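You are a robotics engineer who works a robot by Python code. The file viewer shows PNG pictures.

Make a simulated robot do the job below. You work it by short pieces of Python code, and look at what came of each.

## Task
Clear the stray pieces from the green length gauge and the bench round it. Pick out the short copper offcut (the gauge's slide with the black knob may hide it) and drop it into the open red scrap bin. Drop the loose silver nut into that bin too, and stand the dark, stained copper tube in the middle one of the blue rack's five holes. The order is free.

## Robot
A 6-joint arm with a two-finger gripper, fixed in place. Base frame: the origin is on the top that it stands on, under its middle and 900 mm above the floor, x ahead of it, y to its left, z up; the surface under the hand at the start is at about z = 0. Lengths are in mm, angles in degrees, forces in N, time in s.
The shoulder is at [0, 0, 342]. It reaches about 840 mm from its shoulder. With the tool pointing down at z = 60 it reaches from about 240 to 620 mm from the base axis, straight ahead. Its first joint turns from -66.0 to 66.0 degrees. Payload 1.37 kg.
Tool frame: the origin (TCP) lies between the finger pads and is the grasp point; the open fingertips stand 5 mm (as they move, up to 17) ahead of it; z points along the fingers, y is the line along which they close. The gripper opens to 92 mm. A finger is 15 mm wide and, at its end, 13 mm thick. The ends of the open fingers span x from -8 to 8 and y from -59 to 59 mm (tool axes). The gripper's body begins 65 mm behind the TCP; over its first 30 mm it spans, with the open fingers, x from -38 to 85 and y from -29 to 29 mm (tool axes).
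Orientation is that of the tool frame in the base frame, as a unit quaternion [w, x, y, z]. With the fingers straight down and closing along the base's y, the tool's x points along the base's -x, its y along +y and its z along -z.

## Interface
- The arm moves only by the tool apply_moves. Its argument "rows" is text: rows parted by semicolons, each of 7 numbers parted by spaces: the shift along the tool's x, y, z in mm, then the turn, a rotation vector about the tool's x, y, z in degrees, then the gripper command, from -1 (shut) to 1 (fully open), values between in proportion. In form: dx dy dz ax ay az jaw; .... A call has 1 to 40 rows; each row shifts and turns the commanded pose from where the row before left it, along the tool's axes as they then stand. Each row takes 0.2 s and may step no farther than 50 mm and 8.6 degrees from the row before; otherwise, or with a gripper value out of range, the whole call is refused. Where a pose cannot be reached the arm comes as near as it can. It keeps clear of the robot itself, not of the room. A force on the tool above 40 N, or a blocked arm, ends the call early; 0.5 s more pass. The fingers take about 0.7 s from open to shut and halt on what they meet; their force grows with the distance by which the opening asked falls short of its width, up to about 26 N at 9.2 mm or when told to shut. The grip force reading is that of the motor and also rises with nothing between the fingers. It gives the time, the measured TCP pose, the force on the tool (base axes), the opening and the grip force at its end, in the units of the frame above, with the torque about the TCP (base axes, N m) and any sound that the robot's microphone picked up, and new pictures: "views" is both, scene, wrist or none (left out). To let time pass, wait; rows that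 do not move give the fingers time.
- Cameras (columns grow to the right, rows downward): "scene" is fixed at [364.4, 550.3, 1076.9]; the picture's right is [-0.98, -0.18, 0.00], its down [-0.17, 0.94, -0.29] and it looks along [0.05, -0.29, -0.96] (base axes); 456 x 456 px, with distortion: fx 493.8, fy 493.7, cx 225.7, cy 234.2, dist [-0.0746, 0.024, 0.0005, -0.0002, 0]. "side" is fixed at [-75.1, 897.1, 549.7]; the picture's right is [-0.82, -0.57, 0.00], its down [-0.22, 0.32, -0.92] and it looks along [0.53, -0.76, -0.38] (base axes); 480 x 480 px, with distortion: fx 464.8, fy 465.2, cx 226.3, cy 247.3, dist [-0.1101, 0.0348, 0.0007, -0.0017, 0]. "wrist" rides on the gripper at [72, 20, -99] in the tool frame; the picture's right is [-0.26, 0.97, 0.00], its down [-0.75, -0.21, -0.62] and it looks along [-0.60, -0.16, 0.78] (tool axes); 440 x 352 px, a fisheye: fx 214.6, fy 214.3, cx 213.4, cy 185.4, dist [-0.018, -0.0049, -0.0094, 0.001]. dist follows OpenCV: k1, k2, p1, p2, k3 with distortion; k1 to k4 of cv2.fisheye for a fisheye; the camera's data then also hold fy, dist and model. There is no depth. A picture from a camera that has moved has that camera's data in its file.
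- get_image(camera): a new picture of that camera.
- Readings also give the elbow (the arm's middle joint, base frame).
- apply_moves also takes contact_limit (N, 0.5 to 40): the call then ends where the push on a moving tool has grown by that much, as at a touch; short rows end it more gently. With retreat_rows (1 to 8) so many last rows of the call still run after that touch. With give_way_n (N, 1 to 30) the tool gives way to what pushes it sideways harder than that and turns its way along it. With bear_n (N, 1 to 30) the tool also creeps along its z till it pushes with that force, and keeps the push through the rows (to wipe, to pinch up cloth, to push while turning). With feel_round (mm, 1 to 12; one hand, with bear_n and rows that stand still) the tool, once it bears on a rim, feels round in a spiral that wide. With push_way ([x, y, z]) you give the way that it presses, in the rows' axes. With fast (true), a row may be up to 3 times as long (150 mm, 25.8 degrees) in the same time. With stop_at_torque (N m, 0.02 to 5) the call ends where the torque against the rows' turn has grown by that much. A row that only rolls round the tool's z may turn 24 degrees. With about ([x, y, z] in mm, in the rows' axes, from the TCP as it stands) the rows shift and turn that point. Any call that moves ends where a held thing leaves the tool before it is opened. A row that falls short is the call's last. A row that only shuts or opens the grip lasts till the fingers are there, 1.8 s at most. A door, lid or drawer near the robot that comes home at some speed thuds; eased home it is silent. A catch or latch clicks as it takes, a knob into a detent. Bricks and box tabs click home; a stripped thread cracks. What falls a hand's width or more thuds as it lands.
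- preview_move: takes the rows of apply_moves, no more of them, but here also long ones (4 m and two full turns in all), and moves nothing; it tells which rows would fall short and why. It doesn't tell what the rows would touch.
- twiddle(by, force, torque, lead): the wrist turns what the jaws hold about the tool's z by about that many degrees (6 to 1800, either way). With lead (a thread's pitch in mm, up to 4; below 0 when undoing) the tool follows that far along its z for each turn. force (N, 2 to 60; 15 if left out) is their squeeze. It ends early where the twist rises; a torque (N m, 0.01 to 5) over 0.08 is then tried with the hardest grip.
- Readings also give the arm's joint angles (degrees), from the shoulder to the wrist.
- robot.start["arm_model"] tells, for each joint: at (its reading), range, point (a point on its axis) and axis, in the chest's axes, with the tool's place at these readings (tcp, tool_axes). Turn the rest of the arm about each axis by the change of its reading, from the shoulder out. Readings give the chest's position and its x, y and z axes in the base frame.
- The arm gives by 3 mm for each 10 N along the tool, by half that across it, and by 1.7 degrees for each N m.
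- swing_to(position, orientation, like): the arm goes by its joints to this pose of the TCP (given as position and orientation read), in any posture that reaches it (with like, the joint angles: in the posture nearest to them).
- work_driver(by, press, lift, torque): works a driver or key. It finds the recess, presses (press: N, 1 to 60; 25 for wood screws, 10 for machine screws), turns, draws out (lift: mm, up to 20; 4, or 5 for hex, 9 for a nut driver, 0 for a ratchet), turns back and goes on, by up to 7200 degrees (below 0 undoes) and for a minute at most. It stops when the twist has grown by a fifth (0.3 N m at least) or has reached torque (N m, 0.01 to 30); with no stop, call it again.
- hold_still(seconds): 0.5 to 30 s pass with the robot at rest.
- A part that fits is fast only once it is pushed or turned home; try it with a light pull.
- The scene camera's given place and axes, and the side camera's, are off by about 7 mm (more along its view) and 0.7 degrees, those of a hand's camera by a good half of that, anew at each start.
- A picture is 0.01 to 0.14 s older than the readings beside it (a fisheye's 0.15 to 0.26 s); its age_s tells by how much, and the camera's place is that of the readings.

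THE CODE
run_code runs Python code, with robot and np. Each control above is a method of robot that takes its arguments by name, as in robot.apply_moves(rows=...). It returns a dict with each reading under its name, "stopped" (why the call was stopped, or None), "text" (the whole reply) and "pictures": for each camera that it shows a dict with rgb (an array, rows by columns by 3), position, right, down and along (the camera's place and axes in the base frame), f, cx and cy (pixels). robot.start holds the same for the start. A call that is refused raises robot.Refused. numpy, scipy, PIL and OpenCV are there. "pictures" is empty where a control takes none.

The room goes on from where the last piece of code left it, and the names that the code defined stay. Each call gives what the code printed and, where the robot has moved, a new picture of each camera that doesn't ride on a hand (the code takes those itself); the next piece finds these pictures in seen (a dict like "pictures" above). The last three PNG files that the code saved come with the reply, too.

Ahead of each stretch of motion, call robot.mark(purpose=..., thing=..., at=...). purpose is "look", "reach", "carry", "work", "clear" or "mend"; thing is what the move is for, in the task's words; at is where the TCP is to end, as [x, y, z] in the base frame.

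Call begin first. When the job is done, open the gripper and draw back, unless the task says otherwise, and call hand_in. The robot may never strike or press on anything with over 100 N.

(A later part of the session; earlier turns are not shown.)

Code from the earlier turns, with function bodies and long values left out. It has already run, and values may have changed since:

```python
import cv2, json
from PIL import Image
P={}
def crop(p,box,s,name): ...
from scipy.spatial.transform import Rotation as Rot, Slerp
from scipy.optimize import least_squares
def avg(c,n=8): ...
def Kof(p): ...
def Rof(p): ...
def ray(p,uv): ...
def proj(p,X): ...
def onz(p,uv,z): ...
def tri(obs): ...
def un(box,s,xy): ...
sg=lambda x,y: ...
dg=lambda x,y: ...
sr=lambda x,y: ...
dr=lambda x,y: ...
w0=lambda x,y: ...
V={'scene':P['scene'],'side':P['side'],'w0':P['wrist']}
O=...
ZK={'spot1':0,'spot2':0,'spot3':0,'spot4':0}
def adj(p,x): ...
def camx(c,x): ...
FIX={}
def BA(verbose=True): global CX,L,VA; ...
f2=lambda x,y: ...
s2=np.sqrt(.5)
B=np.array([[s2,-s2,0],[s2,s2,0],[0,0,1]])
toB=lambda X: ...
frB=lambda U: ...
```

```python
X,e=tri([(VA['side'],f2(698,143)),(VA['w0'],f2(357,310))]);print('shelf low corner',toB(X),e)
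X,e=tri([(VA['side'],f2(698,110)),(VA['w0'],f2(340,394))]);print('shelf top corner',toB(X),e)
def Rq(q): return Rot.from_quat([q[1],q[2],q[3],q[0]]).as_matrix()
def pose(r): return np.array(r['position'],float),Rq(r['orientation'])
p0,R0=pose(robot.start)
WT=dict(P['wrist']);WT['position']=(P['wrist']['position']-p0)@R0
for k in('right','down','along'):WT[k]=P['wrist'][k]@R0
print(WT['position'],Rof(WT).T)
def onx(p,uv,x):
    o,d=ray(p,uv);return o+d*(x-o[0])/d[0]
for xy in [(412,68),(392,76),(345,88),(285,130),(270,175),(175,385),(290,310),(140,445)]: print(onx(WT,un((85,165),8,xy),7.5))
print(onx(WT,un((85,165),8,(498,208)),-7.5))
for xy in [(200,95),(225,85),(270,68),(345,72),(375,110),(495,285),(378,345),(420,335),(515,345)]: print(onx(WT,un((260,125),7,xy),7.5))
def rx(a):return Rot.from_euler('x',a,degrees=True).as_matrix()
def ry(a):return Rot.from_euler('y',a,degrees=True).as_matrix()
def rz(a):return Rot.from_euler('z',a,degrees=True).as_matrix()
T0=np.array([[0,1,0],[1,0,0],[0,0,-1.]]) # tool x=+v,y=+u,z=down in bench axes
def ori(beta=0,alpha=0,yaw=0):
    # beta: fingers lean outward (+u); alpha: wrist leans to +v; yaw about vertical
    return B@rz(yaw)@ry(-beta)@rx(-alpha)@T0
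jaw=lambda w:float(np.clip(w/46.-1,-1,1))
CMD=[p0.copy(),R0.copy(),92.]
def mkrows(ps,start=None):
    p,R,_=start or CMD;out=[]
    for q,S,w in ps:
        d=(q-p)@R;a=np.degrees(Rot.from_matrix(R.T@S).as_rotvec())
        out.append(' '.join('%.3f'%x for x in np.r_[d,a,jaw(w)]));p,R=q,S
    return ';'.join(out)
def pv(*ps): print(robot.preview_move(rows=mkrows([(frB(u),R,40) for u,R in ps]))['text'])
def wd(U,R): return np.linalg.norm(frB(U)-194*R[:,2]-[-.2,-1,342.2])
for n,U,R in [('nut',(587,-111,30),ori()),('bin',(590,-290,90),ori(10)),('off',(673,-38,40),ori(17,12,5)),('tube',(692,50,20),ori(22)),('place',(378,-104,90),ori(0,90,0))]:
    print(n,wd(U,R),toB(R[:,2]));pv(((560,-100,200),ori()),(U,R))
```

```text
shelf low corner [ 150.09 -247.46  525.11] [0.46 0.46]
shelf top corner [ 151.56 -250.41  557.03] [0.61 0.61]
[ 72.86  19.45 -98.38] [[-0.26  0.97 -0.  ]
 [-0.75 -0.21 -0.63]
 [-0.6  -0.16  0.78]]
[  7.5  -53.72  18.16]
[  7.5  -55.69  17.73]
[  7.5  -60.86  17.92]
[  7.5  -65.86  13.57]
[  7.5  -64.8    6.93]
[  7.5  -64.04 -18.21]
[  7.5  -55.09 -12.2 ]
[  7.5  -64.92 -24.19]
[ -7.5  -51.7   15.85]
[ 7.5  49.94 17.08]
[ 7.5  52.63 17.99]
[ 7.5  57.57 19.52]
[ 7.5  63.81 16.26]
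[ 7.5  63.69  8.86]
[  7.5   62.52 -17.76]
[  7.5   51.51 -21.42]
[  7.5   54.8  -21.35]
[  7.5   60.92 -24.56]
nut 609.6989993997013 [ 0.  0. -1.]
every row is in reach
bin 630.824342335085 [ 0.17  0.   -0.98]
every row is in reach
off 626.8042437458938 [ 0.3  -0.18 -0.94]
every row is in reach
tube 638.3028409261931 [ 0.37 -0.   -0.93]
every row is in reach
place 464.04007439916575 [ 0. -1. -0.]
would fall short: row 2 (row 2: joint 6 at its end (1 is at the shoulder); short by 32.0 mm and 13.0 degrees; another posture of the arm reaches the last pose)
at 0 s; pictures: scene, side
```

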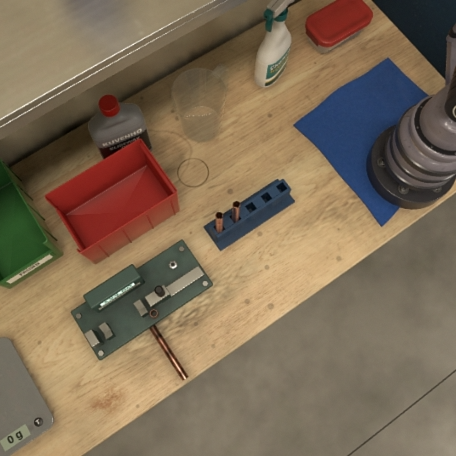

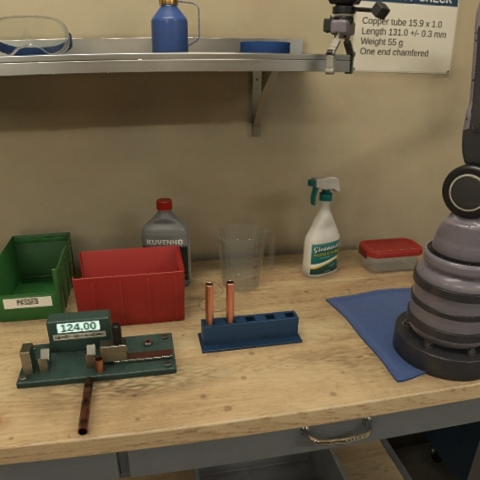

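```python
# fingertip corners as known points
tp=lambda t:p0+R0@np.array(t,float)
O['fL1']={'w0':un((85,165),8,(412,68))};FIX['fL1']=(tp([7.5,-46.1,5]),.6)
O['fL2']={'w0':un((85,165),8,(498,208))};FIX['fL2']=(tp([-7.5,-46.1,5]),.6)
O['fR1']={'w0':un((260,125),7,(200,95))};FIX['fR1']=(tp([7.5,46.1,5]),.6)
O['fRs']={'side':un((300,0),9,(268,668))};FIX['fRs']=(tp([0,55,5]),1.)
O['fLs']={'side':un((300,0),9,(436,663))};FIX['fLs']=(tp([0,-48,5]),1.)
def BA(verbose=True):
    global CX,L,VA
    ks=list(O); X0=[FIX[k][0] if k in FIX else tri([(V[c],uv) for c,uv in O[k].items()])[0] for k in ks]
    ws=[c for c in V if c.startswith('w')]
    n0=18+6*len(ws)
    def cams(x):
        C={c:adj(V[c],camx(c,x)) for c in V}
        for i,c in enumerate(ws): C[c]=adj(C[c],x[18+6*i:24+6*i])
        return C
    idx={c:[i for i,k in enumerate(ks) if c in O[k]] for c in V}
    uvs={c:np.array([O[ks[i]][c] for i in idx[c]]) for c in V}
    def res(x):
        C=cams(x);r=[x[0:6]/[7,7,10,.6,.6,.6],x[6:12]/[7,7,10,.6,.6,.6],x[12:18]/[4,4,6,.35,.35,.35]]
        for i,c in enumerate(ws): r.append(x[18+6*i:24+6*i]/[.4,.4,.4,.1,.1,.1])
        XX=x[n0:].reshape(-1,3)
        for c in V:
            if idx[c]: r.append(((proj(C[c],XX[idx[c]])-uvs[c])/.4).ravel())
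        for i,k in enumerate(ks):
            if k in ZK: r.append([(XX[i,2]-ZK[k])/1.])
            if k in FIX: r.append((XX[i]-FIX[k][0])/FIX[k][1])
        return np.concatenate(r)
    s=least_squares(res,np.r_[np.zeros(n0),np.ravel(X0)],loss='soft_l1')
    CX=s.x[:18];VA=cams(s.x);L={k:s.x[n0+3*i:n0+3+3*i] for i,k in enumerate(ks)}
    print(s.x[:n0].reshape(-1,6),s.cost)
    if verbose:
        for k in ks: print(k,toB(L[k]).round(1),{c:round(float(np.linalg.norm(proj(VA[c],L[k])[0]-uv)),1) for c,uv in O[k].items()})
BA()
AM=robot.start['arm_model'];JI=[0,1,3,4,5,6];CH=np.array(robot.start['chest position'])
def fk(q,pts=False):
    R=np.eye(3);t=np.zeros(3);out=[]
    for j,a in zip(JI,q):
        ax=np.array(AM['axis'][j]);ax=ax/np.linalg.norm(ax);pt=np.array(AM['point'][j])
        out.append(R@pt+t+CH)
        S=Rot.from_rotvec(ax*np.radians(a-AM['at'][j])).as_matrix()
        t=t+R@(pt-S@pt);R=R@S
    if pts:return np.array(out)
    return R@np.array(AM['tcp'])+t+CH,R@np.array(AM['tool_axes']).T
def ik(p,R,q0):
    def f(q):
        a,S=fk(q);return np.r_[a-p,200*Rot.from_matrix(R.T@S).as_rotvec()]
    s=least_squares(f,q0,method='lm');return s.x,np.linalg.norm(s.fun)
Q0=np.array(AM['at'])[JI]
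def walk(ws,q=None,n=12,show=False):
    q=Q0 if q is None else q;p,R=fk(q)
    for U,S in ws:
        sl=Slerp([0,1],Rot.from_matrix([R,S]))
        for t in np.linspace(0,1,n+1)[1:]:
            q,e=ik(p+(frB(U)-p)*t,sl(t).as_matrix(),q)
            if show:print('   ',q.round(0),round(e,1))
        p,R=frB(U),S
    return q,e
qn,_=walk([((250,-90,480),R0),((587,-111,30),ori())]);print('nut',qn)
print('off',walk([((673,-38,40),ori(17,12,5))],qn))
qt,_=walk([((692,50,20),ori(22))],qn);print('tube',qt)
for al in (90,80,70,60):
  for yaw in (-40,-20,0,20,40,60,90):
    q,e=walk([((600,50,40),ori()),((378,-104,170),ori(0,al,yaw))],qt);q2,e=walk([((378,-104,95),ori(0,al,yaw))],q,4);print(al,yaw,q.round(0),q2.round(0))
```

```text
[[17.81  3.25  6.46 -0.75  0.48 -0.59]
 [ 2.68 -0.18  8.65  0.09  0.32 -0.38]
 [ 1.22  5.11  3.   -0.3   0.04  0.21]
 [ 0.01  0.03  0.01 -0.02  0.    0.01]] 28.46054994900641
h1 [ 293.9 -117.6   49.9] {'scene': 0.1, 'side': 0.0, 'w0': 0.1}
h2 [ 335.9 -117.4   49.6] {'scene': 0.1, 'side': 0.0, 'w0': 0.2}
h3 [ 377.8 -117.    49.3] {'scene': 0.1, 'side': 0.0, 'w0': 0.1}
t4 [ 419.8 -117.1  136.3] {'scene': 0.2, 'side': 0.1, 'w0': 0.1}
t5 [ 461.4 -116.8  135.9] {'scene': 0.1, 'side': 0.1, 'w0': 0.0}
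rk_fl [480.8 -82.7   2.2] {'scene': 0.2, 'side': 0.2, 'w0': 1.0}
rk_fr [273.6 -84.    4.3] {'scene': 0.0, 'side': 0.2, 'w0': 0.2}
rk_bl [ 481.4 -150.3    4.2] {'scene': 0.2, 'side': 0.1, 'w0': 0.4}
spot1 [384.9 -66.7   0.1] {'scene': 0.1, 'side': 0.1, 'w0': 0.1}
spot2 [ 382.4 -188.7   -0.2] {'scene': 0.1, 'w0': 0.2}
spot3 [615.3  21.6   0.2] {'scene': 0.2, 'side': 0.2}
spot4 [610.3  80.7   0. ] {'scene': 0.2, 'side': 0.1}
nut [ 586.2 -111.4   20. ] {'scene': 0.0, 'side': 0.1, 'w0': 0.1}
b_br [ 551.7 -132.1   17.5] {'scene': 0.2, 'side': 0.1, 'w0': 0.2}
b_fr [551.5 -37.7  18. ] {'scene': 0.1, 'side': 0.1, 'w0': 0.1}
b_fl [813.2 -36.5  17.5] {'scene': 0.0, 'side': 0.0}
g_fr [537.2 -28.1  10.5] {'scene': 0.5, 'side': 0.2, 'w0': 0.7}
g_br [ 537.2 -151.2    9.9] {'scene': 0.3, 'side': 0.2, 'w0': 0.8}
g_fl [822.  -25.5  11.8] {'scene': 0.1, 'side': 0.0}
off [676.1 -41.2  39.8] {'scene': 0.0, 'side': 0.0}
knob [640.6 -66.   92.6] {'scene': 0.1, 'side': 0.1}
tube_f [695.5 104.1   7.7] {'scene': 0.2, 'side': 0.1, 'w0': 0.6}
tube_b [695.3 -25.    6.3] {'scene': 0.5, 'side': 0.5}
disp_br [ 657.8 -144.3   81.4] {'scene': 0.1, 'side': 0.1}
disp_bl [ 774.  -142.5   81.9] {'scene': 0.0, 'side': 0.1, 'w0': 0.1}
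sl_fl [672.4 -54.5  54.6] {'scene': 0.2, 'side': 0.2}
sl_fr [626.5 -54.4  54.2] {'scene': 0.4, 'side': 0.4}
v_fr [684.8 -49.8  43.4] {'scene': 0.3, 'side': 0.2}
v_fl [699.1 -48.5  44.8] {'scene': 0.1, 'side': 0.0}
spot5 [496.2  43.7  -0.1] {'scene': 0.0, 'w0': 0.0}
spot6 [459.8  81.4  -0.4] {'scene': 0.5, 'side': 0.3, 'w0': 0.3}
spot7 [270.9  79.9   0.3] {'scene': 0.1, 'side': 0.1}
bin_fr [ 501.6 -210.5  123. ] {'scene': 0.8, 'side': 0.2, 'w0': 1.3}
bin_br [ 500.8 -356.3  121.9] {'scene': 0.2, 'side': 0.2}
bin_bl [ 731.3 -352.1  123.9] {'scene': 0.2, 'side': 0.2}
bin_fl [ 730.1 -208.5  120.6] {'scene': 0.1, 'side': 0.1}
cap [ 527.7 -405.5  221.6] {'scene': 0.1, 'side': 0.3, 'w0': 1.5}
cloth [ 158.  -243.1    4.4] {'scene': 0.3, 'side': 0.2, 'w0': 0.2}
fL1 [ 133.6 -274.7  521.3] {'w0': 0.1}
fL2 [ 144.5 -285.2  521.2] {'w0': 0.1}
fR1 [ 199.7 -209.3  521.4] {'w0': 0.1}
fRs [ 210.7 -208.3  520.8] {'side': 0.1}
fLs [ 138.3 -281.4  520.9] {'side': 0.2}
nut [-34.36  79.96  48.35   0.01  51.69  79.36]
off (array([-44.8 ,  84.84,  36.98, -15.92,  41.3 ,  97.05]), np.float64(5.360955358132641e-13))
tube [-49.66  91.89  24.96  -2.64  41.24  96.31]
90 -40 [-50.  74.  79. -48. 108. 161.] [-50.  86.  69. -48. 107. 162.]
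90 -20 [-55.  70.  94. -61.  98. 167.] [-55.  82.  85. -61.  96. 169.]
90 0 [-58.  68. 109. -77.  91. 177.] [-58.  80. 100. -77.  90. 180.]
90 20 [-59.  67. 123. -96.  91. 190.] [-59.  80. 114. -96.  91. 193.]
90 40 [ -55.   70.  135. -118.  102.  201.] [ -55.   82.  125. -117.  103.  204.]
90 60 [ -43.   73.  143. -146.  121.  199.] [ -43.   86.  132. -146.  123.  200.]
90 90 [ -16.   73.  143. -215.  121.  161.] [ -16.   86.  132. -215.  122.  159.]
80 -40 [-50.  69.  83. -45. 100. 161.] [-50.  80.  75. -45.  98. 163.]
80 -20 [-55.  65.  97. -59.  89. 165.] [-55.  77.  90. -59.  87. 168.]
80 0 [-58.  62. 112. -76.  81. 175.] [-58.  74. 105. -77.  80. 179.]
80 20 [-59.  61. 126. -98.  81. 188.] [-59.  74. 118. -98.  82. 192.]
80 40 [ -54.   63.  138. -122.   91.  198.] [ -54.   77.  129. -122.   94.  202.]
80 60 [ -43.   67.  146. -151.  109.  196.] [ -43.   80.  137. -150.  113.  198.]
80 90 [ -16.   67.  146. -210.  109.  164.] [ -16.   80.  136. -211.  112.  162.]
70 -40 [-49.  64.  87. -42.  91. 160.] [-49.  75.  81. -42.  88. 163.]
70 -20 [-54.  60. 101. -57.  80. 163.] [-54.  71.  95. -58.  77. 168.]
70 0 [-57.  57. 115. -76.  72. 172.] [-57.  69. 109. -77.  70. 178.]
70 20 [-57.  56. 128. -99.  71. 184.] [ -57.   69.  122. -102.   72.  191.]
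70 40 [ -53.   56.  140. -126.   79.  194.] [ -53.   71.  133. -127.   83.  200.]
70 60 [ -42.   59.  148. -155.   95.  192.] [ -42.   74.  140. -154.  101.  195.]
70 90 [ -17.   59.  148. -206.   94.  168.] [ -17.   74.  140. -206.  100.  165.]
60 -40 [-48.  59.  92. -40.  81. 159.] [-48.  70.  87. -41.  77. 163.]
60 -20 [-52.  55. 104. -55.  71. 161.] [-52.  66.  99. -57.  67. 166.]
60 0 [-55.  52. 117. -75.  62. 168.] [-55.  64. 112. -78.  61. 176.]
60 20 [ -55.   50.  130. -100.   60.  180.] [ -55.   63.  124. -105.   62.  189.]
60 40 [ -50.   50.  141. -129.   66.  190.] [ -50.   65.  135. -132.   72.  197.]
60 60 [ -40.   51.  148. -158.   78.  188.] [ -40.   67.  141. -158.   86.  192.]
60 90 [ -19.   51.  148. -203.   77.  171.] [ -19.   67.  141. -202.   86.  168.]
at 0 s; pictures: none, as the robot has not moved
```

```python
from scipy.ndimage import gaussian_filter1d
def plan(ws,step=42,astep=7.5,rnd=25,ease=2.0,start=None):
    """ws: (bench position, R, opening). Polyline with rounded corners and eased ends."""
    st=start or CMD
    ps=[st[0]]+[frB(w[0]) for w in ws];Rs=[st[1]]+[w[1] for w in ws];gs=[st[2]]+[w[2] for w in ws]
    d=[max(np.linalg.norm(ps[i+1]-ps[i])/step,np.degrees(Rot.from_matrix(Rs[i].T@Rs[i+1]).magnitude())/astep,1e-3) for i in range(len(ws))]
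    s=np.r_[0,np.cumsum(d)];N=600;t=np.linspace(0,s[-1],N)
    q=Slerp(s,Rot.from_matrix(Rs))(t).as_quat()
    for i in range(1,N):
        if q[i]@q[i-1]<0:q[i]*=-1
    A=np.c_[np.array([np.interp(t,s,np.array(ps)[:,k]) for k in range(3)]).T,q,np.interp(t,s,gs)]
    if rnd>0 and len(ws)>1:
        E=np.r_[2*A[0]-A[:0:-1],A,2*A[-1]-A[-2::-1]]
        A=gaussian_filter1d(E,rnd/step/s[-1]*N,axis=0)[N-1:2*N-1]
    n=1
    while True:
        k=np.arange(n)+.5;v=np.minimum(1,np.minimum(k,n-k)/ease+.1) if ease>0 else np.ones(n)
        if v.sum()>=s[-1]:break
        n+=1
    tt=np.cumsum(v)/v.sum()*s[-1]
    A=np.array([np.interp(tt,t,A[:,k]) for k in range(8)]).T
    return [(a[:3],Rot.from_quat(a[3:7]).as_matrix(),a[7]) for a in A]
def rep(r):
    global last;last=r;p,R=pose(r)
    print('U',toB(p).round(1),'cmd',toB(CMD[0]).round(1),'rot err',np.degrees(Rot.from_matrix(CMD[1].T@R).as_rotvec()).round(2),'F',toB(r['force']).round(1),'w',r['grip_width'],r['grasp_force'],'J',r['joint angles'],'stopped',r['stopped'])
    for l in r['text'].split('\n'):
        if not l.startswith(('time_s','position','orientation','force:','wrist_t','grip_w','grasp_f','joint a','elbow','chest')):print('  ',l)
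def run(ps,**kw):
    assert len(ps)<=40,len(ps)
    rows=mkrows(ps);t=robot.preview_move(rows=rows)['text']
    if 'every row' not in t: raise Exception(t)
    r=robot.apply_moves(rows=rows,**kw)
    CMD[:]=[ps[-1][0].copy(),ps[-1][1].copy(),ps[-1][2]]
    rep(r)
    if r['stopped']: CMD[0],CMD[1]=pose(r)
    return r
def grip(w,n=1): return run([(CMD[0],CMD[1],w)]*n)
def mark(purpose,thing,U): robot.mark(purpose=purpose,thing=thing,at=[round(float(x),1) for x in frB(U)])
def mid(Ra,Rb,t): return Slerp([0,1],Rot.from_matrix([Ra,Rb]))(t).as_matrix()
Rn=ori()
ps=plan([((163,-140,528),R0,92),((380,-95,330),mid(R0,Rn,.55),60),((586,-111,125),Rn,36),((586,-111,85),Rn,36)],rnd=30)
for p,R,w in ps[:8]:print(toB(p),round(w))
mark('reach','loose silver nut',(586,-111,30))
run(ps)
V['w1']=avg('wrist');crop(V['w1'],(0,0,440,352),3,'a.png')
```

```text
[ 170.75 -233.33  526.43] 92
[ 168.15 -199.68  526.82] 92
[ 168.39 -163.52  524.51] 92
[ 181.47 -140.7   511.41] 89
[ 207.25 -131.08  487.64] 85
[ 236.25 -124.81  461.16] 81
[ 265.45 -118.75  434.52] 77
[ 294.66 -112.7   407.87] 73
U [ 588.9 -111.7   87.4] cmd [ 586. -111.   85.] rot err [ 0.19  0.17 -0.08] F [1.1 0.3 0.4] w 37.1 0.1 J [-34.2, 72.9, 0.0, 52.3, 0.1, 54.9, 79.1] stopped None
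   joints allow a turn about the tool's z of: [90.0, -250.0]
at 4 s; pictures: scene, side, a.png
```

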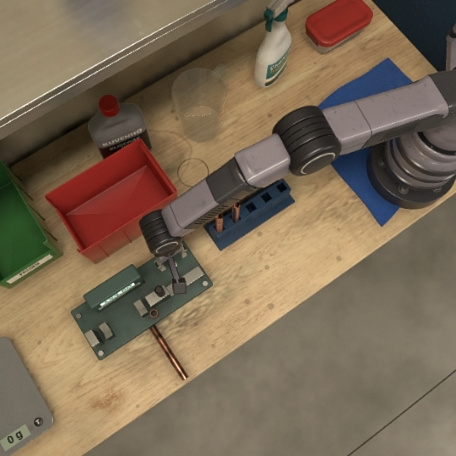

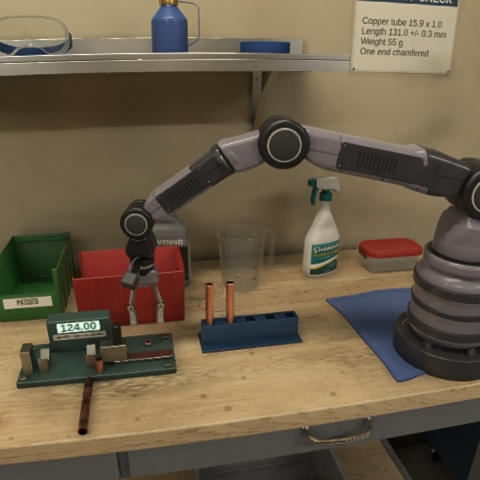

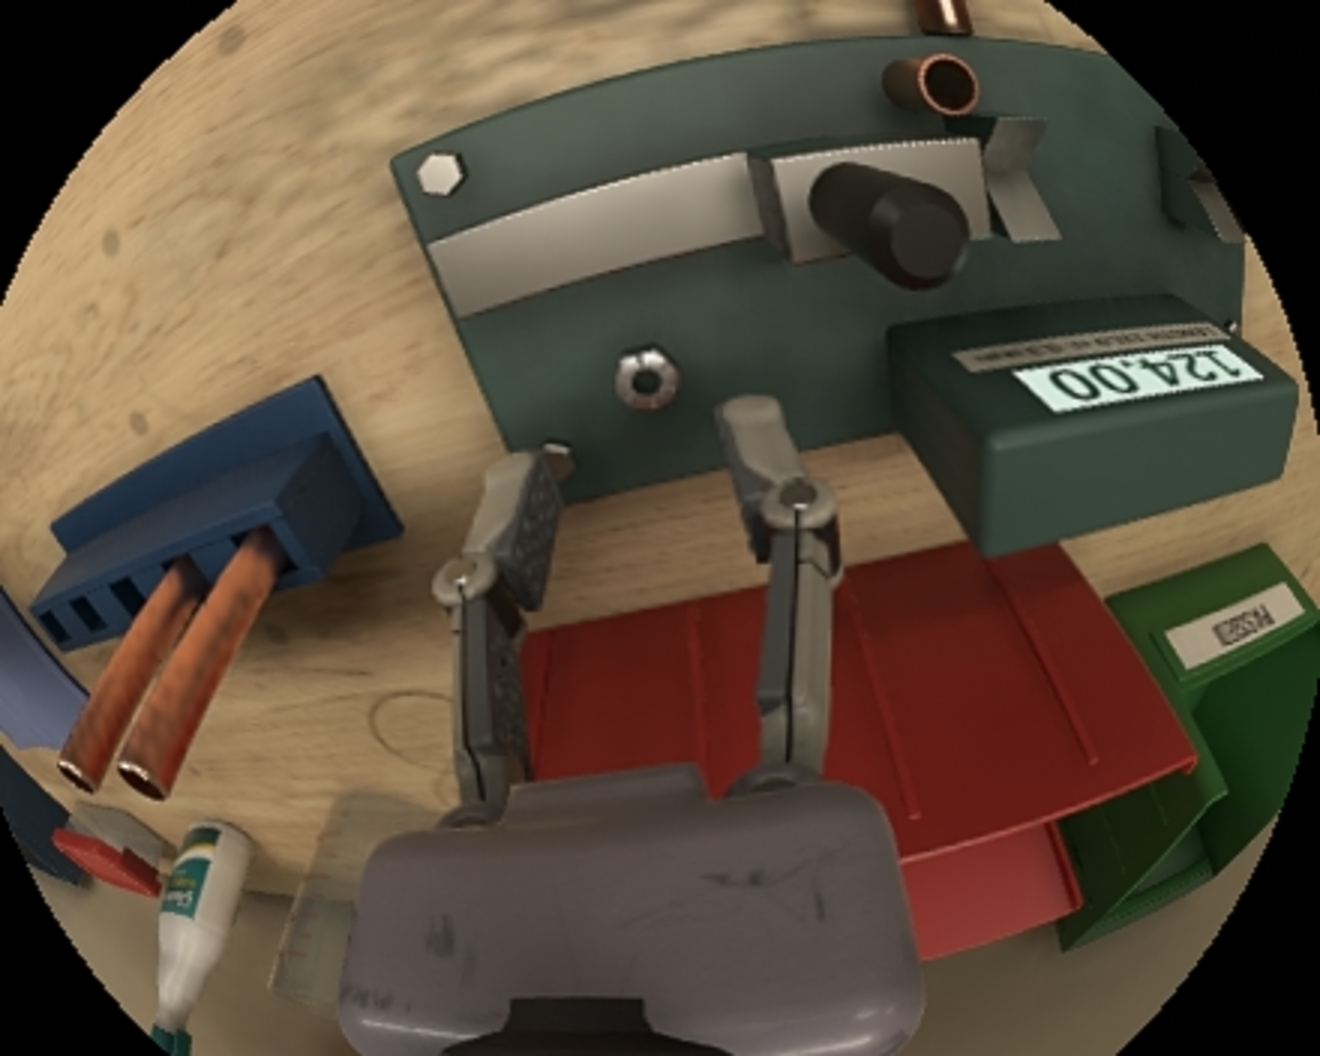

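```python
f3=lambda x,y:un((0,0),3,(x,y))
for k,xy in dict(nut=(647,381),b_fr=(439,174),off=(948,84),knob=(926,246),t4=(78,776),t5=(141,780),h1=(53,627),h2=(86,612),h3=(128,594),spot1=(138,422),spot5=(231,39),g_fr=(391,160),sl_fl=(979,140),sl_fr=(772,159),rk_fl=(318,376),rk_bl=(402,533)).items(): O[k]['w1']=f3(*xy)
del O['spot1']['w1']
print({k:(proj(adj(V['w1'],CX[12:]),L[k])[0]*3+1).round() for k in L if not k.startswith('f')})
p1,R1=pose(last);print(last['text'])
V['side1']=avg('side');V['scene1']=avg('scene')
crop(V['side1'],(115,265,180,335),12,'a.png')
crop(V['w1'],(140,100,290,210),7,'b.png')
crop(V['w1'],(245,0,365,100),9,'c.png')
```

```text
{'h1': array([ 45., 628.]), 'h2': array([ 77., 614.]), 'h3': array([119., 597.]), 't4': array([ 60., 776.]), 't5': array([121., 779.]), 'rk_fl': array([301., 375.]), 'rk_fr': array([ 41., 527.]), 'rk_bl': array([386., 533.]), 'spot1': array([127., 424.]), 'spot2': array([265., 635.]), 'spot3': array([599., -77.]), 'spot4': array([ 530., -187.]), 'nut': array([626., 376.]), 'b_br': array([536., 462.]), 'b_fr': array([418., 169.]), 'b_fl': array([1216.,  102.]), 'g_fr': array([371., 158.]), 'g_br': array([519., 508.]), 'g_fl': array([1213.,   78.]), 'off': array([929.,  69.]), 'knob': array([889., 219.]), 'tube_f': array([ 787., -239.]), 'tube_b': array([928.,  22.]), 'disp_br': array([965., 550.]), 'disp_bl': array([1275.,  466.]), 'sl_fl': array([953., 125.]), 'sl_fr': array([743., 147.]), 'v_fr': array([975., 102.]), 'v_fl': array([1026.,   99.]), 'spot5': array([216.,  40.]), 'spot6': array([128.,  31.]), 'spot7': array([-59., 282.]), 'bin_fr': array([444., 909.]), 'bin_br': array([ 596., 1001.]), 'bin_bl': array([1068.,  912.]), 'bin_fl': array([1187.,  748.]), 'cap': array([ 676., 1173.]), 'cloth': array([116., 732.])}
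time_s: 4.5
position: [495.4, 337.5, 87.4]
orientation: [-0.002, 0.382, 0.924, -0.001]
force: [0.6, 1.0, 0.4]
wrist_torque: [-0.02, -0.01, -0.01]
grip_width: 37.1
grasp_force: 0.1
joint angles: [-34.2, 72.9, 0.0, 52.3, 0.1, 54.9, 79.1]
elbow: [287.2, 198.8, 417.3]
joints allow a turn about the tool's z of: [90.0, -250.0]
chest position: [-0.2, -1.0, 342.2]
chest axes: [[1.0, 0.0, 0.0], [0.0, 1.0, 0.0], [0.0, 0.0, 1.0]]
at 4 s; pictures: a.png, b.png, c.png
```

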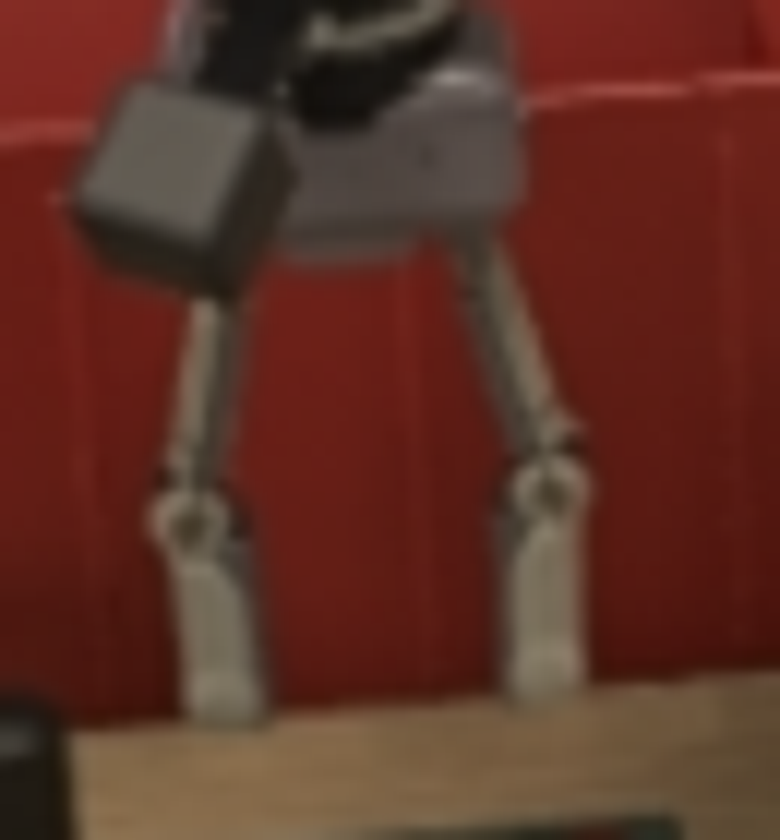

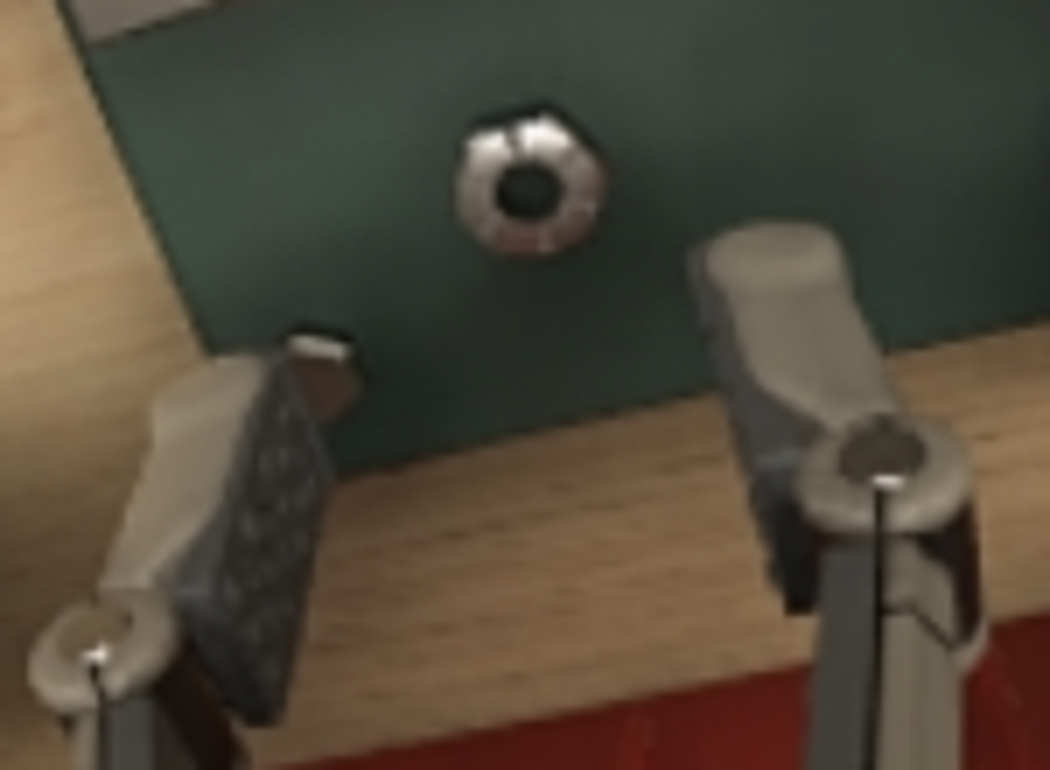

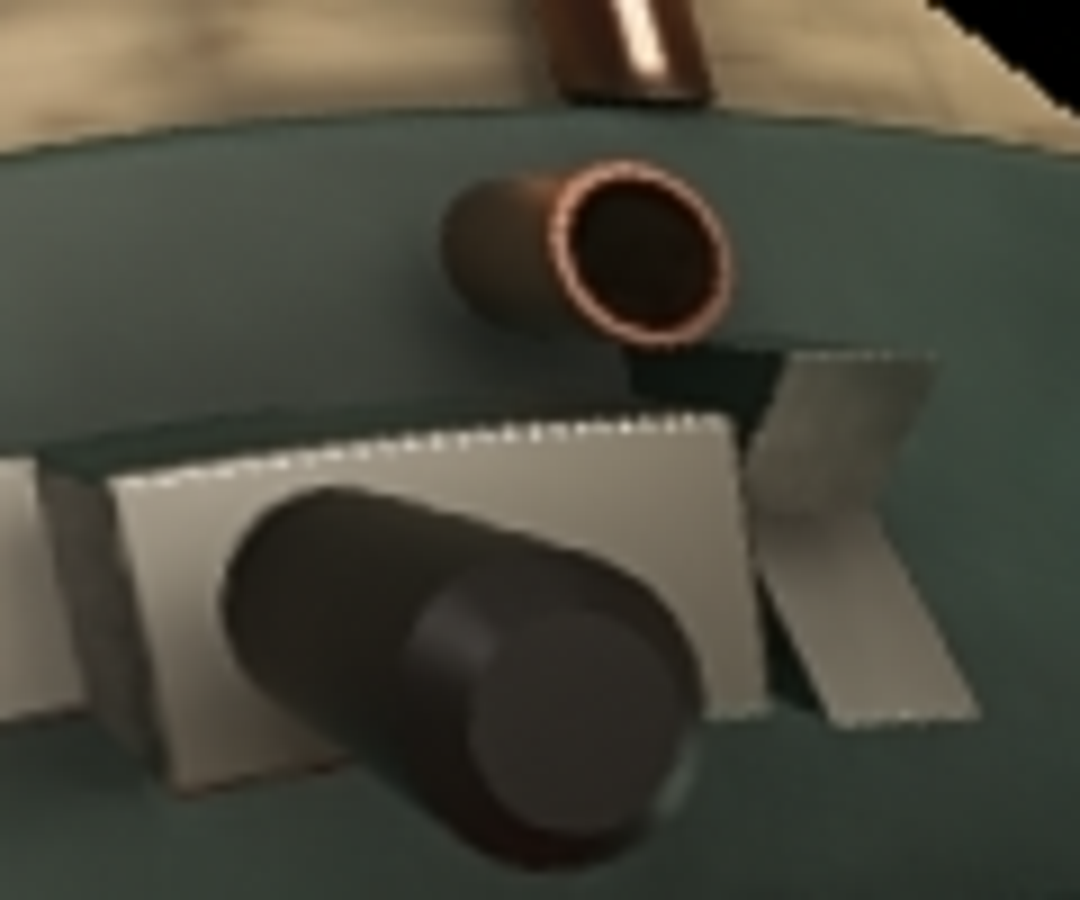

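```python
wb=lambda x,y:un((140,100),7,(x,y));wc=lambda x,y:un((245,0),9,(x,y));sa=lambda x,y:un((115,265),12,(x,y))
O['nut']['w1']=wb(530,190);O['off']['w1']=wc(641,256);O['knob']['w1']=wc(574,722);O['sl_fl']['w1']=wc(730,415);O['sl_fr']['w1']=wc(108,479)
O['v_fr']['w1']=wc(787,353);O['v_fl']['w1']=wc(940,355);O['spot1']['w1']=f3(138,422);O['rk_fr']['w1']=f3(52,525);O['disp_br']['w1']=f3(988,558)
tp1=lambda t:p1+R1@np.array(t,float)
O['g1']={'w1':wb(283,352),'side':sa(507,703)};O['g2']={'w1':wb(688,252),'side':sa(268,727)}
O['k1']={'w1':wb(97,632),'side':sa(552,490)};O['k2']={'w1':wb(881,452),'side':sa(189,523)}
FIX['g1']=(tp1([7.5,-18.55,16]),np.array([.6,.6,1.]));FIX['g2']=(tp1([7.5,18.55,16]),np.array([.6,.6,1.]))
for k in ('tube_b',):O.pop(k)
BA()
for k in('g1','g2','k1','k2'):print(k,(L[k]-p1)@R1)
def ortho(p,u0,v0,half,z,name,s=None,grid=5):
    s=s or 450/half;n=int(2*half*s)
    uu,vv=np.meshgrid(u0+(np.arange(n)-n/2)/s,v0-(np.arange(n)-n/2)/s)
    m=proj(p,frB(np.c_[uu.ravel(),vv.ravel(),np.full(n*n,z)])).reshape(n,n,2).astype(np.float32)
    im=cv2.remap(p['rgb'],m[...,0],m[...,1],cv2.INTER_CUBIC);im=(255*(im/255.)**.7).astype(np.uint8)
    for u in np.arange(np.ceil((u0-half)/grid)*grid,u0+half,grid):
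        x=int(round((u-u0)*s+n/2));cv2.putText(im,'%d'%u,(x-14,14),0,.45,(255,255,0))
        for v in np.arange(np.ceil((v0-half)/grid)*grid,v0+half,grid):
            y=int(round((v0-v)*s+n/2));cv2.circle(im,(x,y),1,(0,255,255),-1);cv2.putText(im,'%d'%v,(0,y+4),0,.45,(255,255,0))
    Image.fromarray(im).save(name)
ortho(VA['w1'],590,-112,20,19,'a.png')
ortho(VA['w1'],680,-45,35,41,'b.png')
```

```text
[[17.31  5.43  4.6  -0.6   0.21 -0.24]
 [-0.63  0.6   8.77  0.25  0.32  0.1 ]
 [ 1.2   4.83  1.52 -0.84  0.01  0.32]
 [ 0.14 -0.34  0.12  0.01  0.01  0.11]
 [-0.13  0.42 -0.11 -0.04 -0.01 -0.06]] 46.31428742578924
h1 [ 297.7 -120.3   50.2] {'scene': 0.2, 'side': 0.2, 'w0': 0.2, 'w1': 0.2}
h2 [ 339.7 -119.8   49.9] {'scene': 0.1, 'side': 0.1, 'w0': 0.4, 'w1': 0.3}
h3 [ 381.8 -119.1   49.9] {'scene': 0.4, 'side': 0.2, 'w0': 0.4, 'w1': 0.5}
t4 [ 423.4 -120.4  135.6] {'scene': 0.3, 'side': 0.6, 'w0': 0.2, 'w1': 0.2}
t5 [ 465.1 -119.8  136. ] {'scene': 0.1, 'side': 0.4, 'w0': 0.1, 'w1': 0.2}
rk_fl [485.3 -86.7   2.8] {'scene': 0.2, 'side': 0.2, 'w0': 0.9, 'w1': 0.0}
rk_fr [277.5 -87.8   2.9] {'scene': 0.3, 'side': 0.2, 'w0': 0.2, 'w1': 0.3}
rk_bl [ 485.8 -154.3    5. ] {'scene': 0.2, 'side': 0.2, 'w0': 0.4, 'w1': 0.1}
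spot1 [389.3 -69.9   0.1] {'scene': 0.1, 'side': 0.2, 'w0': 0.2, 'w1': 0.1}
spot2 [ 386.3 -192.5   -0.1] {'scene': 0.1, 'w0': 0.1}
spot3 [620.4  17.1   0.6] {'scene': 0.3, 'side': 0.3}
spot4 [615.7  76.3   0.3] {'scene': 0.2, 'side': 0.2}
nut [ 590.8 -115.4   21.5] {'scene': 0.1, 'side': 0.1, 'w0': 0.1, 'w1': 0.1}
b_br [ 556.1 -136.1   18.9] {'scene': 0.2, 'side': 0.2, 'w0': 0.2}
b_fr [555.8 -41.7  19. ] {'scene': 0.1, 'side': 0.3, 'w0': 0.1, 'w1': 0.2}
b_fl [818.3 -41.3  20.2] {'scene': 0.1, 'side': 0.1}
g_fr [541.9 -32.   11.2] {'scene': 0.5, 'side': 0.2, 'w0': 0.7, 'w1': 0.0}
g_br [ 541.6 -155.2   11.3] {'scene': 0.2, 'side': 0.2, 'w0': 0.8}
g_fl [827.1 -30.4  14.5] {'scene': 0.1, 'side': 0.1}
off [680.4 -46.   40.6] {'scene': 0.3, 'side': 0.5, 'w1': 0.2}
knob [645.5 -69.9  95.2] {'scene': 0.4, 'side': 0.4, 'w1': 0.1}
tube_f [701.   99.7   8.8] {'scene': 0.2, 'side': 0.1, 'w0': 0.7}
disp_br [ 662.7 -146.8   85.4] {'scene': 0.6, 'side': 0.7, 'w1': 0.3}
disp_bl [ 778.2 -146.8   85.2] {'scene': 0.0, 'side': 0.1, 'w0': 0.1}
sl_fl [677.  -58.1  57.1] {'scene': 0.3, 'side': 0.2, 'w1': 0.1}
sl_fr [631.  -58.4  55.9] {'scene': 0.5, 'side': 0.4, 'w1': 0.0}
v_fr [689.5 -54.1  45.4] {'scene': 0.3, 'side': 0.2, 'w1': 0.0}
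v_fl [704.1 -53.7  46.5] {'scene': 0.4, 'side': 0.1, 'w1': 0.1}
spot5 [501.   39.5  -0.2] {'scene': 0.3, 'w0': 0.2, 'w1': 0.2}
spot6 [464.8  77.9  -0.6] {'scene': 0.5, 'side': 0.3, 'w0': 0.3}
spot7 [276.1  77.7  -0.2] {'scene': 0.1, 'side': 0.1}
bin_fr [ 505.  -213.8  124.7] {'scene': 0.8, 'side': 0.2, 'w0': 1.2}
bin_br [ 503.7 -359.8  124.1] {'scene': 0.2, 'side': 0.2}
bin_bl [ 734.4 -356.1  127.9] {'scene': 0.2, 'side': 0.3}
bin_fl [ 733.8 -212.4  123.9] {'scene': 0.1, 'side': 0.1}
cap [ 530.  -408.5  224.5] {'scene': 0.1, 'side': 0.3, 'w0': 1.3}
cloth [ 161.1 -246.2    3.4] {'scene': 0.3, 'side': 0.2, 'w0': 0.2}
fL1 [ 133.4 -275.1  521.5] {'w0': 0.2}
fL2 [ 144.3 -285.6  521.5] {'w0': 0.1}
fR1 [ 200.2 -209.2  521.6] {'w0': 0.2}
fRs [ 210.9 -208.4  521. ] {'side': 0.1}
fLs [ 138.3 -281.4  520.9] {'side': 0.2}
g1 [ 570.3 -104.    70. ] {'w1': 0.0, 'side': 0.4}
g2 [ 607.7 -103.9   69.9] {'w1': 0.0, 'side': 0.7}
k1 [ 561.2 -102.7  107.5] {'w1': 0.1, 'side': 0.3}
k2 [ 617.2 -101.5  108.3] {'w1': 0.1, 'side': 0.2}
g1 [  7.65 -18.58  17.54]
g2 [ 7.68 18.77 17.43]
k1 [  9.02 -27.85 -19.98]
k2 [ 10.14  28.18 -20.99]
at 4 s; pictures: a.png, b.png
```

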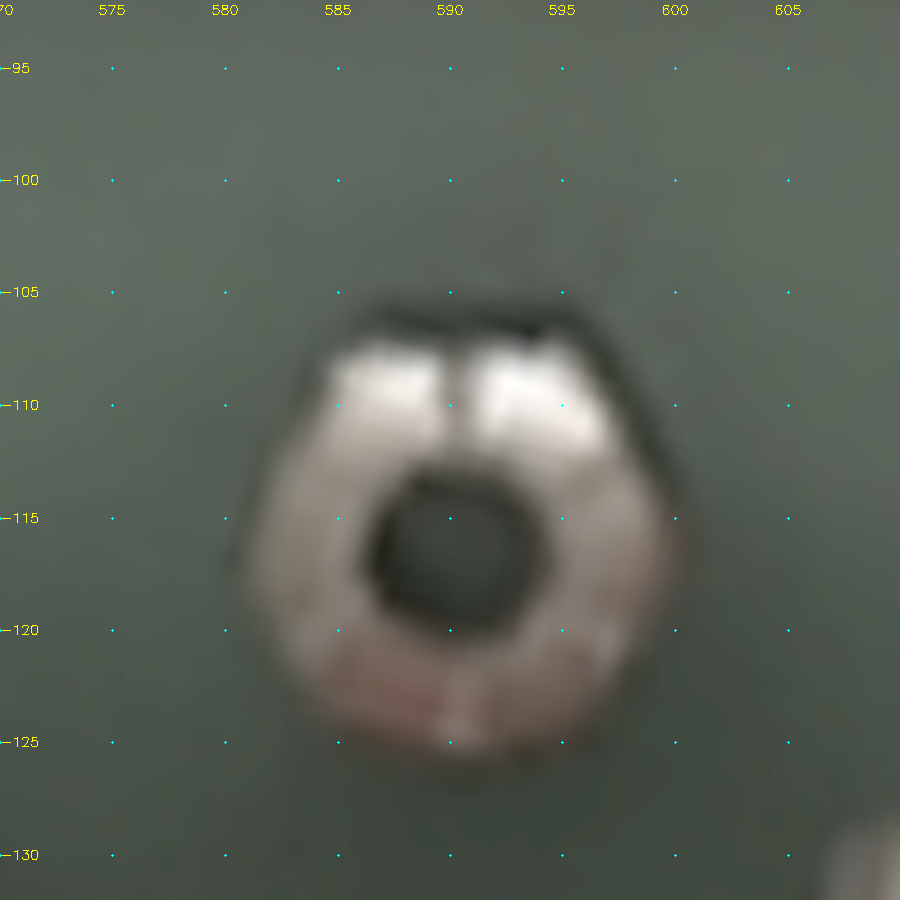

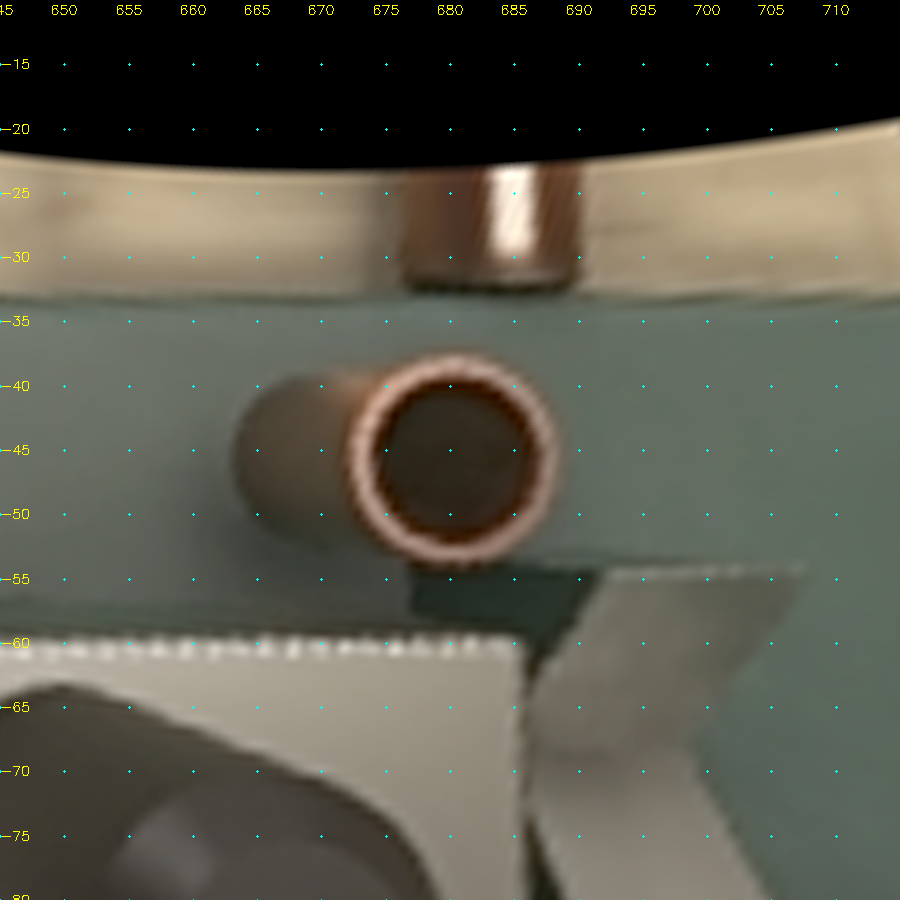

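```python
def sync(): CMD[0]=pose(last)[0]
sync()
Rn=ori(0,0,30)
mark('reach','loose silver nut',(590.8,-115.5,31.5))
run(plan([((590.8,-115.5,39),Rn,30)]));sync()
r=run(plan([((590.8,-115.5,31.5),Rn,30)],step=4,ease=0),contact_limit=5)
if not r['stopped']: grip(0)
w=avg('wrist',3);crop(w,(110,70,330,250),4,'a.png')
```

```text
U [ 588.7 -114.9   38.2] cmd [ 590.8 -115.5   39. ] rot err [-0.13 -0.1  -0.3 ] F [ 1.  -1.  -0.6] w 30.5 0.0 J [-33.9, 79.1, 0.0, 48.7, 0.0, 52.1, 48.7] stopped None
   joints allow a turn about the tool's z of: [120.0, -220.0]
U [ 589.7 -116.1   36.6] cmd [ 590.8 -115.5   31.5] rot err [-0.13 -0.1  -0.18] F [-1.1  0.4  0.4] w 30.5 0.5 J [-34.0, 79.7, 0.0, 47.8, 0.0, 52.5, 48.8] stopped stopped in row 2: the force on the tool changed by as much as was asked; the commanded pose now lies on the row's line, as far along as the tool got
   joints allow a turn about the tool's z of: [120.0, -220.0]
   stopped in row 2: the force on the tool changed by as much as was asked; the commanded pose now lies on the row's line, as far along as the tool got
at 7 s; pictures: scene, side, a.png
```

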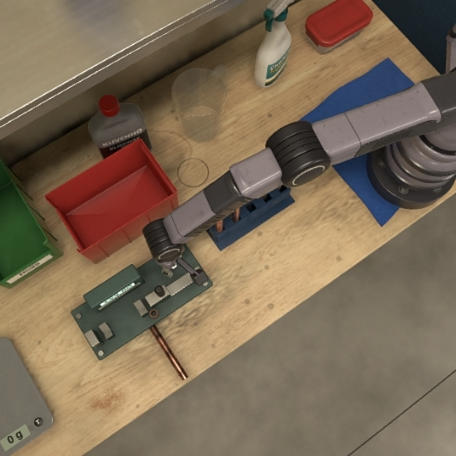

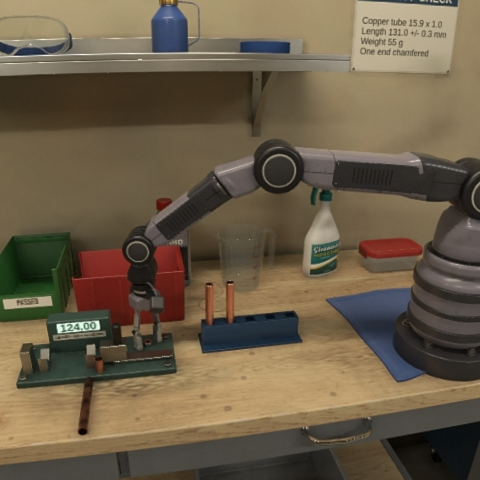

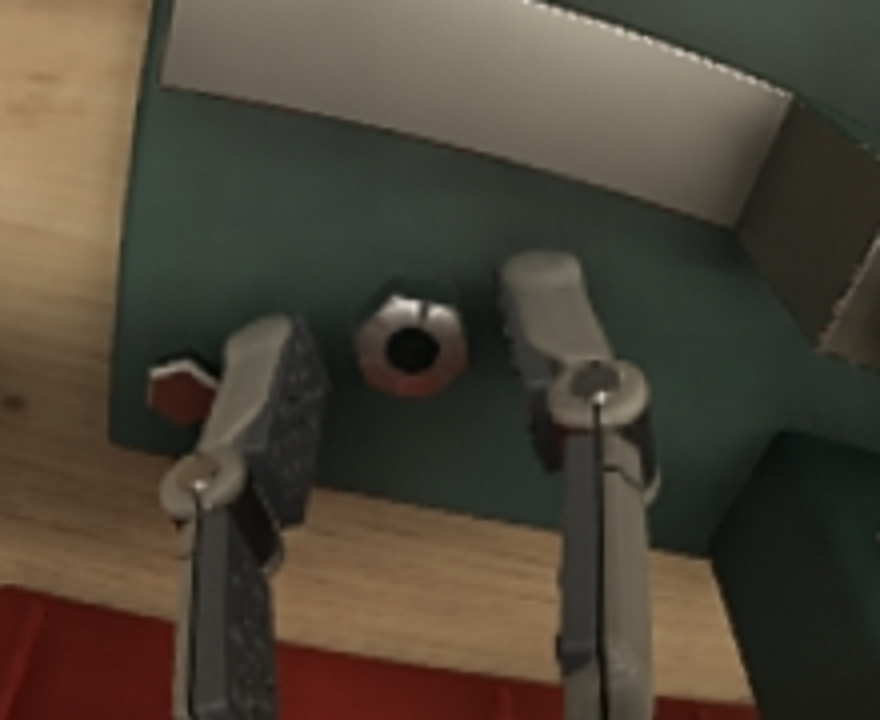

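```python
V['w2']=avg('wrist');p2,R2=pose(last);W=adj(V['w2'],CX[12:])
def over(p,box,s,pts,name,lines=[]):
    im=np.array(Image.fromarray(p['rgb']).crop(box).resize(((box[2]-box[0])*s,(box[3]-box[1])*s),Image.BICUBIC))
    im=(255*(im/255.)**.75).astype(np.uint8)
    f=lambda X:((proj(p,X)-box[:2]+.5)*s-.5).round().astype(int)
    if len(pts):
        for q in f(pts):cv2.circle(im,tuple(int(a) for a in q),3,(0,255,255),-1)
    for l in lines:cv2.polylines(im,[f(l).astype(np.int32)],False,(255,255,0),1)
    Image.fromarray(im).save(name)
def tips(r):
    p,R=pose(r);h=r['grip_width']/2
    return [np.array([p+R@[x,s*y,17] for x,y in[(7.5,h),(7.5,h+13),(-7.5,h+13),(-7.5,h),(7.5,h)]]) for s in(1,-1)]
over(W,(60,0,400,260),3,[L[k] for k in('nut','b_br','b_fr','g_br','knob','sl_fr','off')],'a.png',tips(last))
S=dict(VA['side']);S['rgb']=avg('side')['rgb']
over(S,(110,285,185,370),11,[L[k] for k in('nut','b_br','b_fr')],'b.png',tips(last))
```

```text
at 7 s; pictures: a.png, b.png
```

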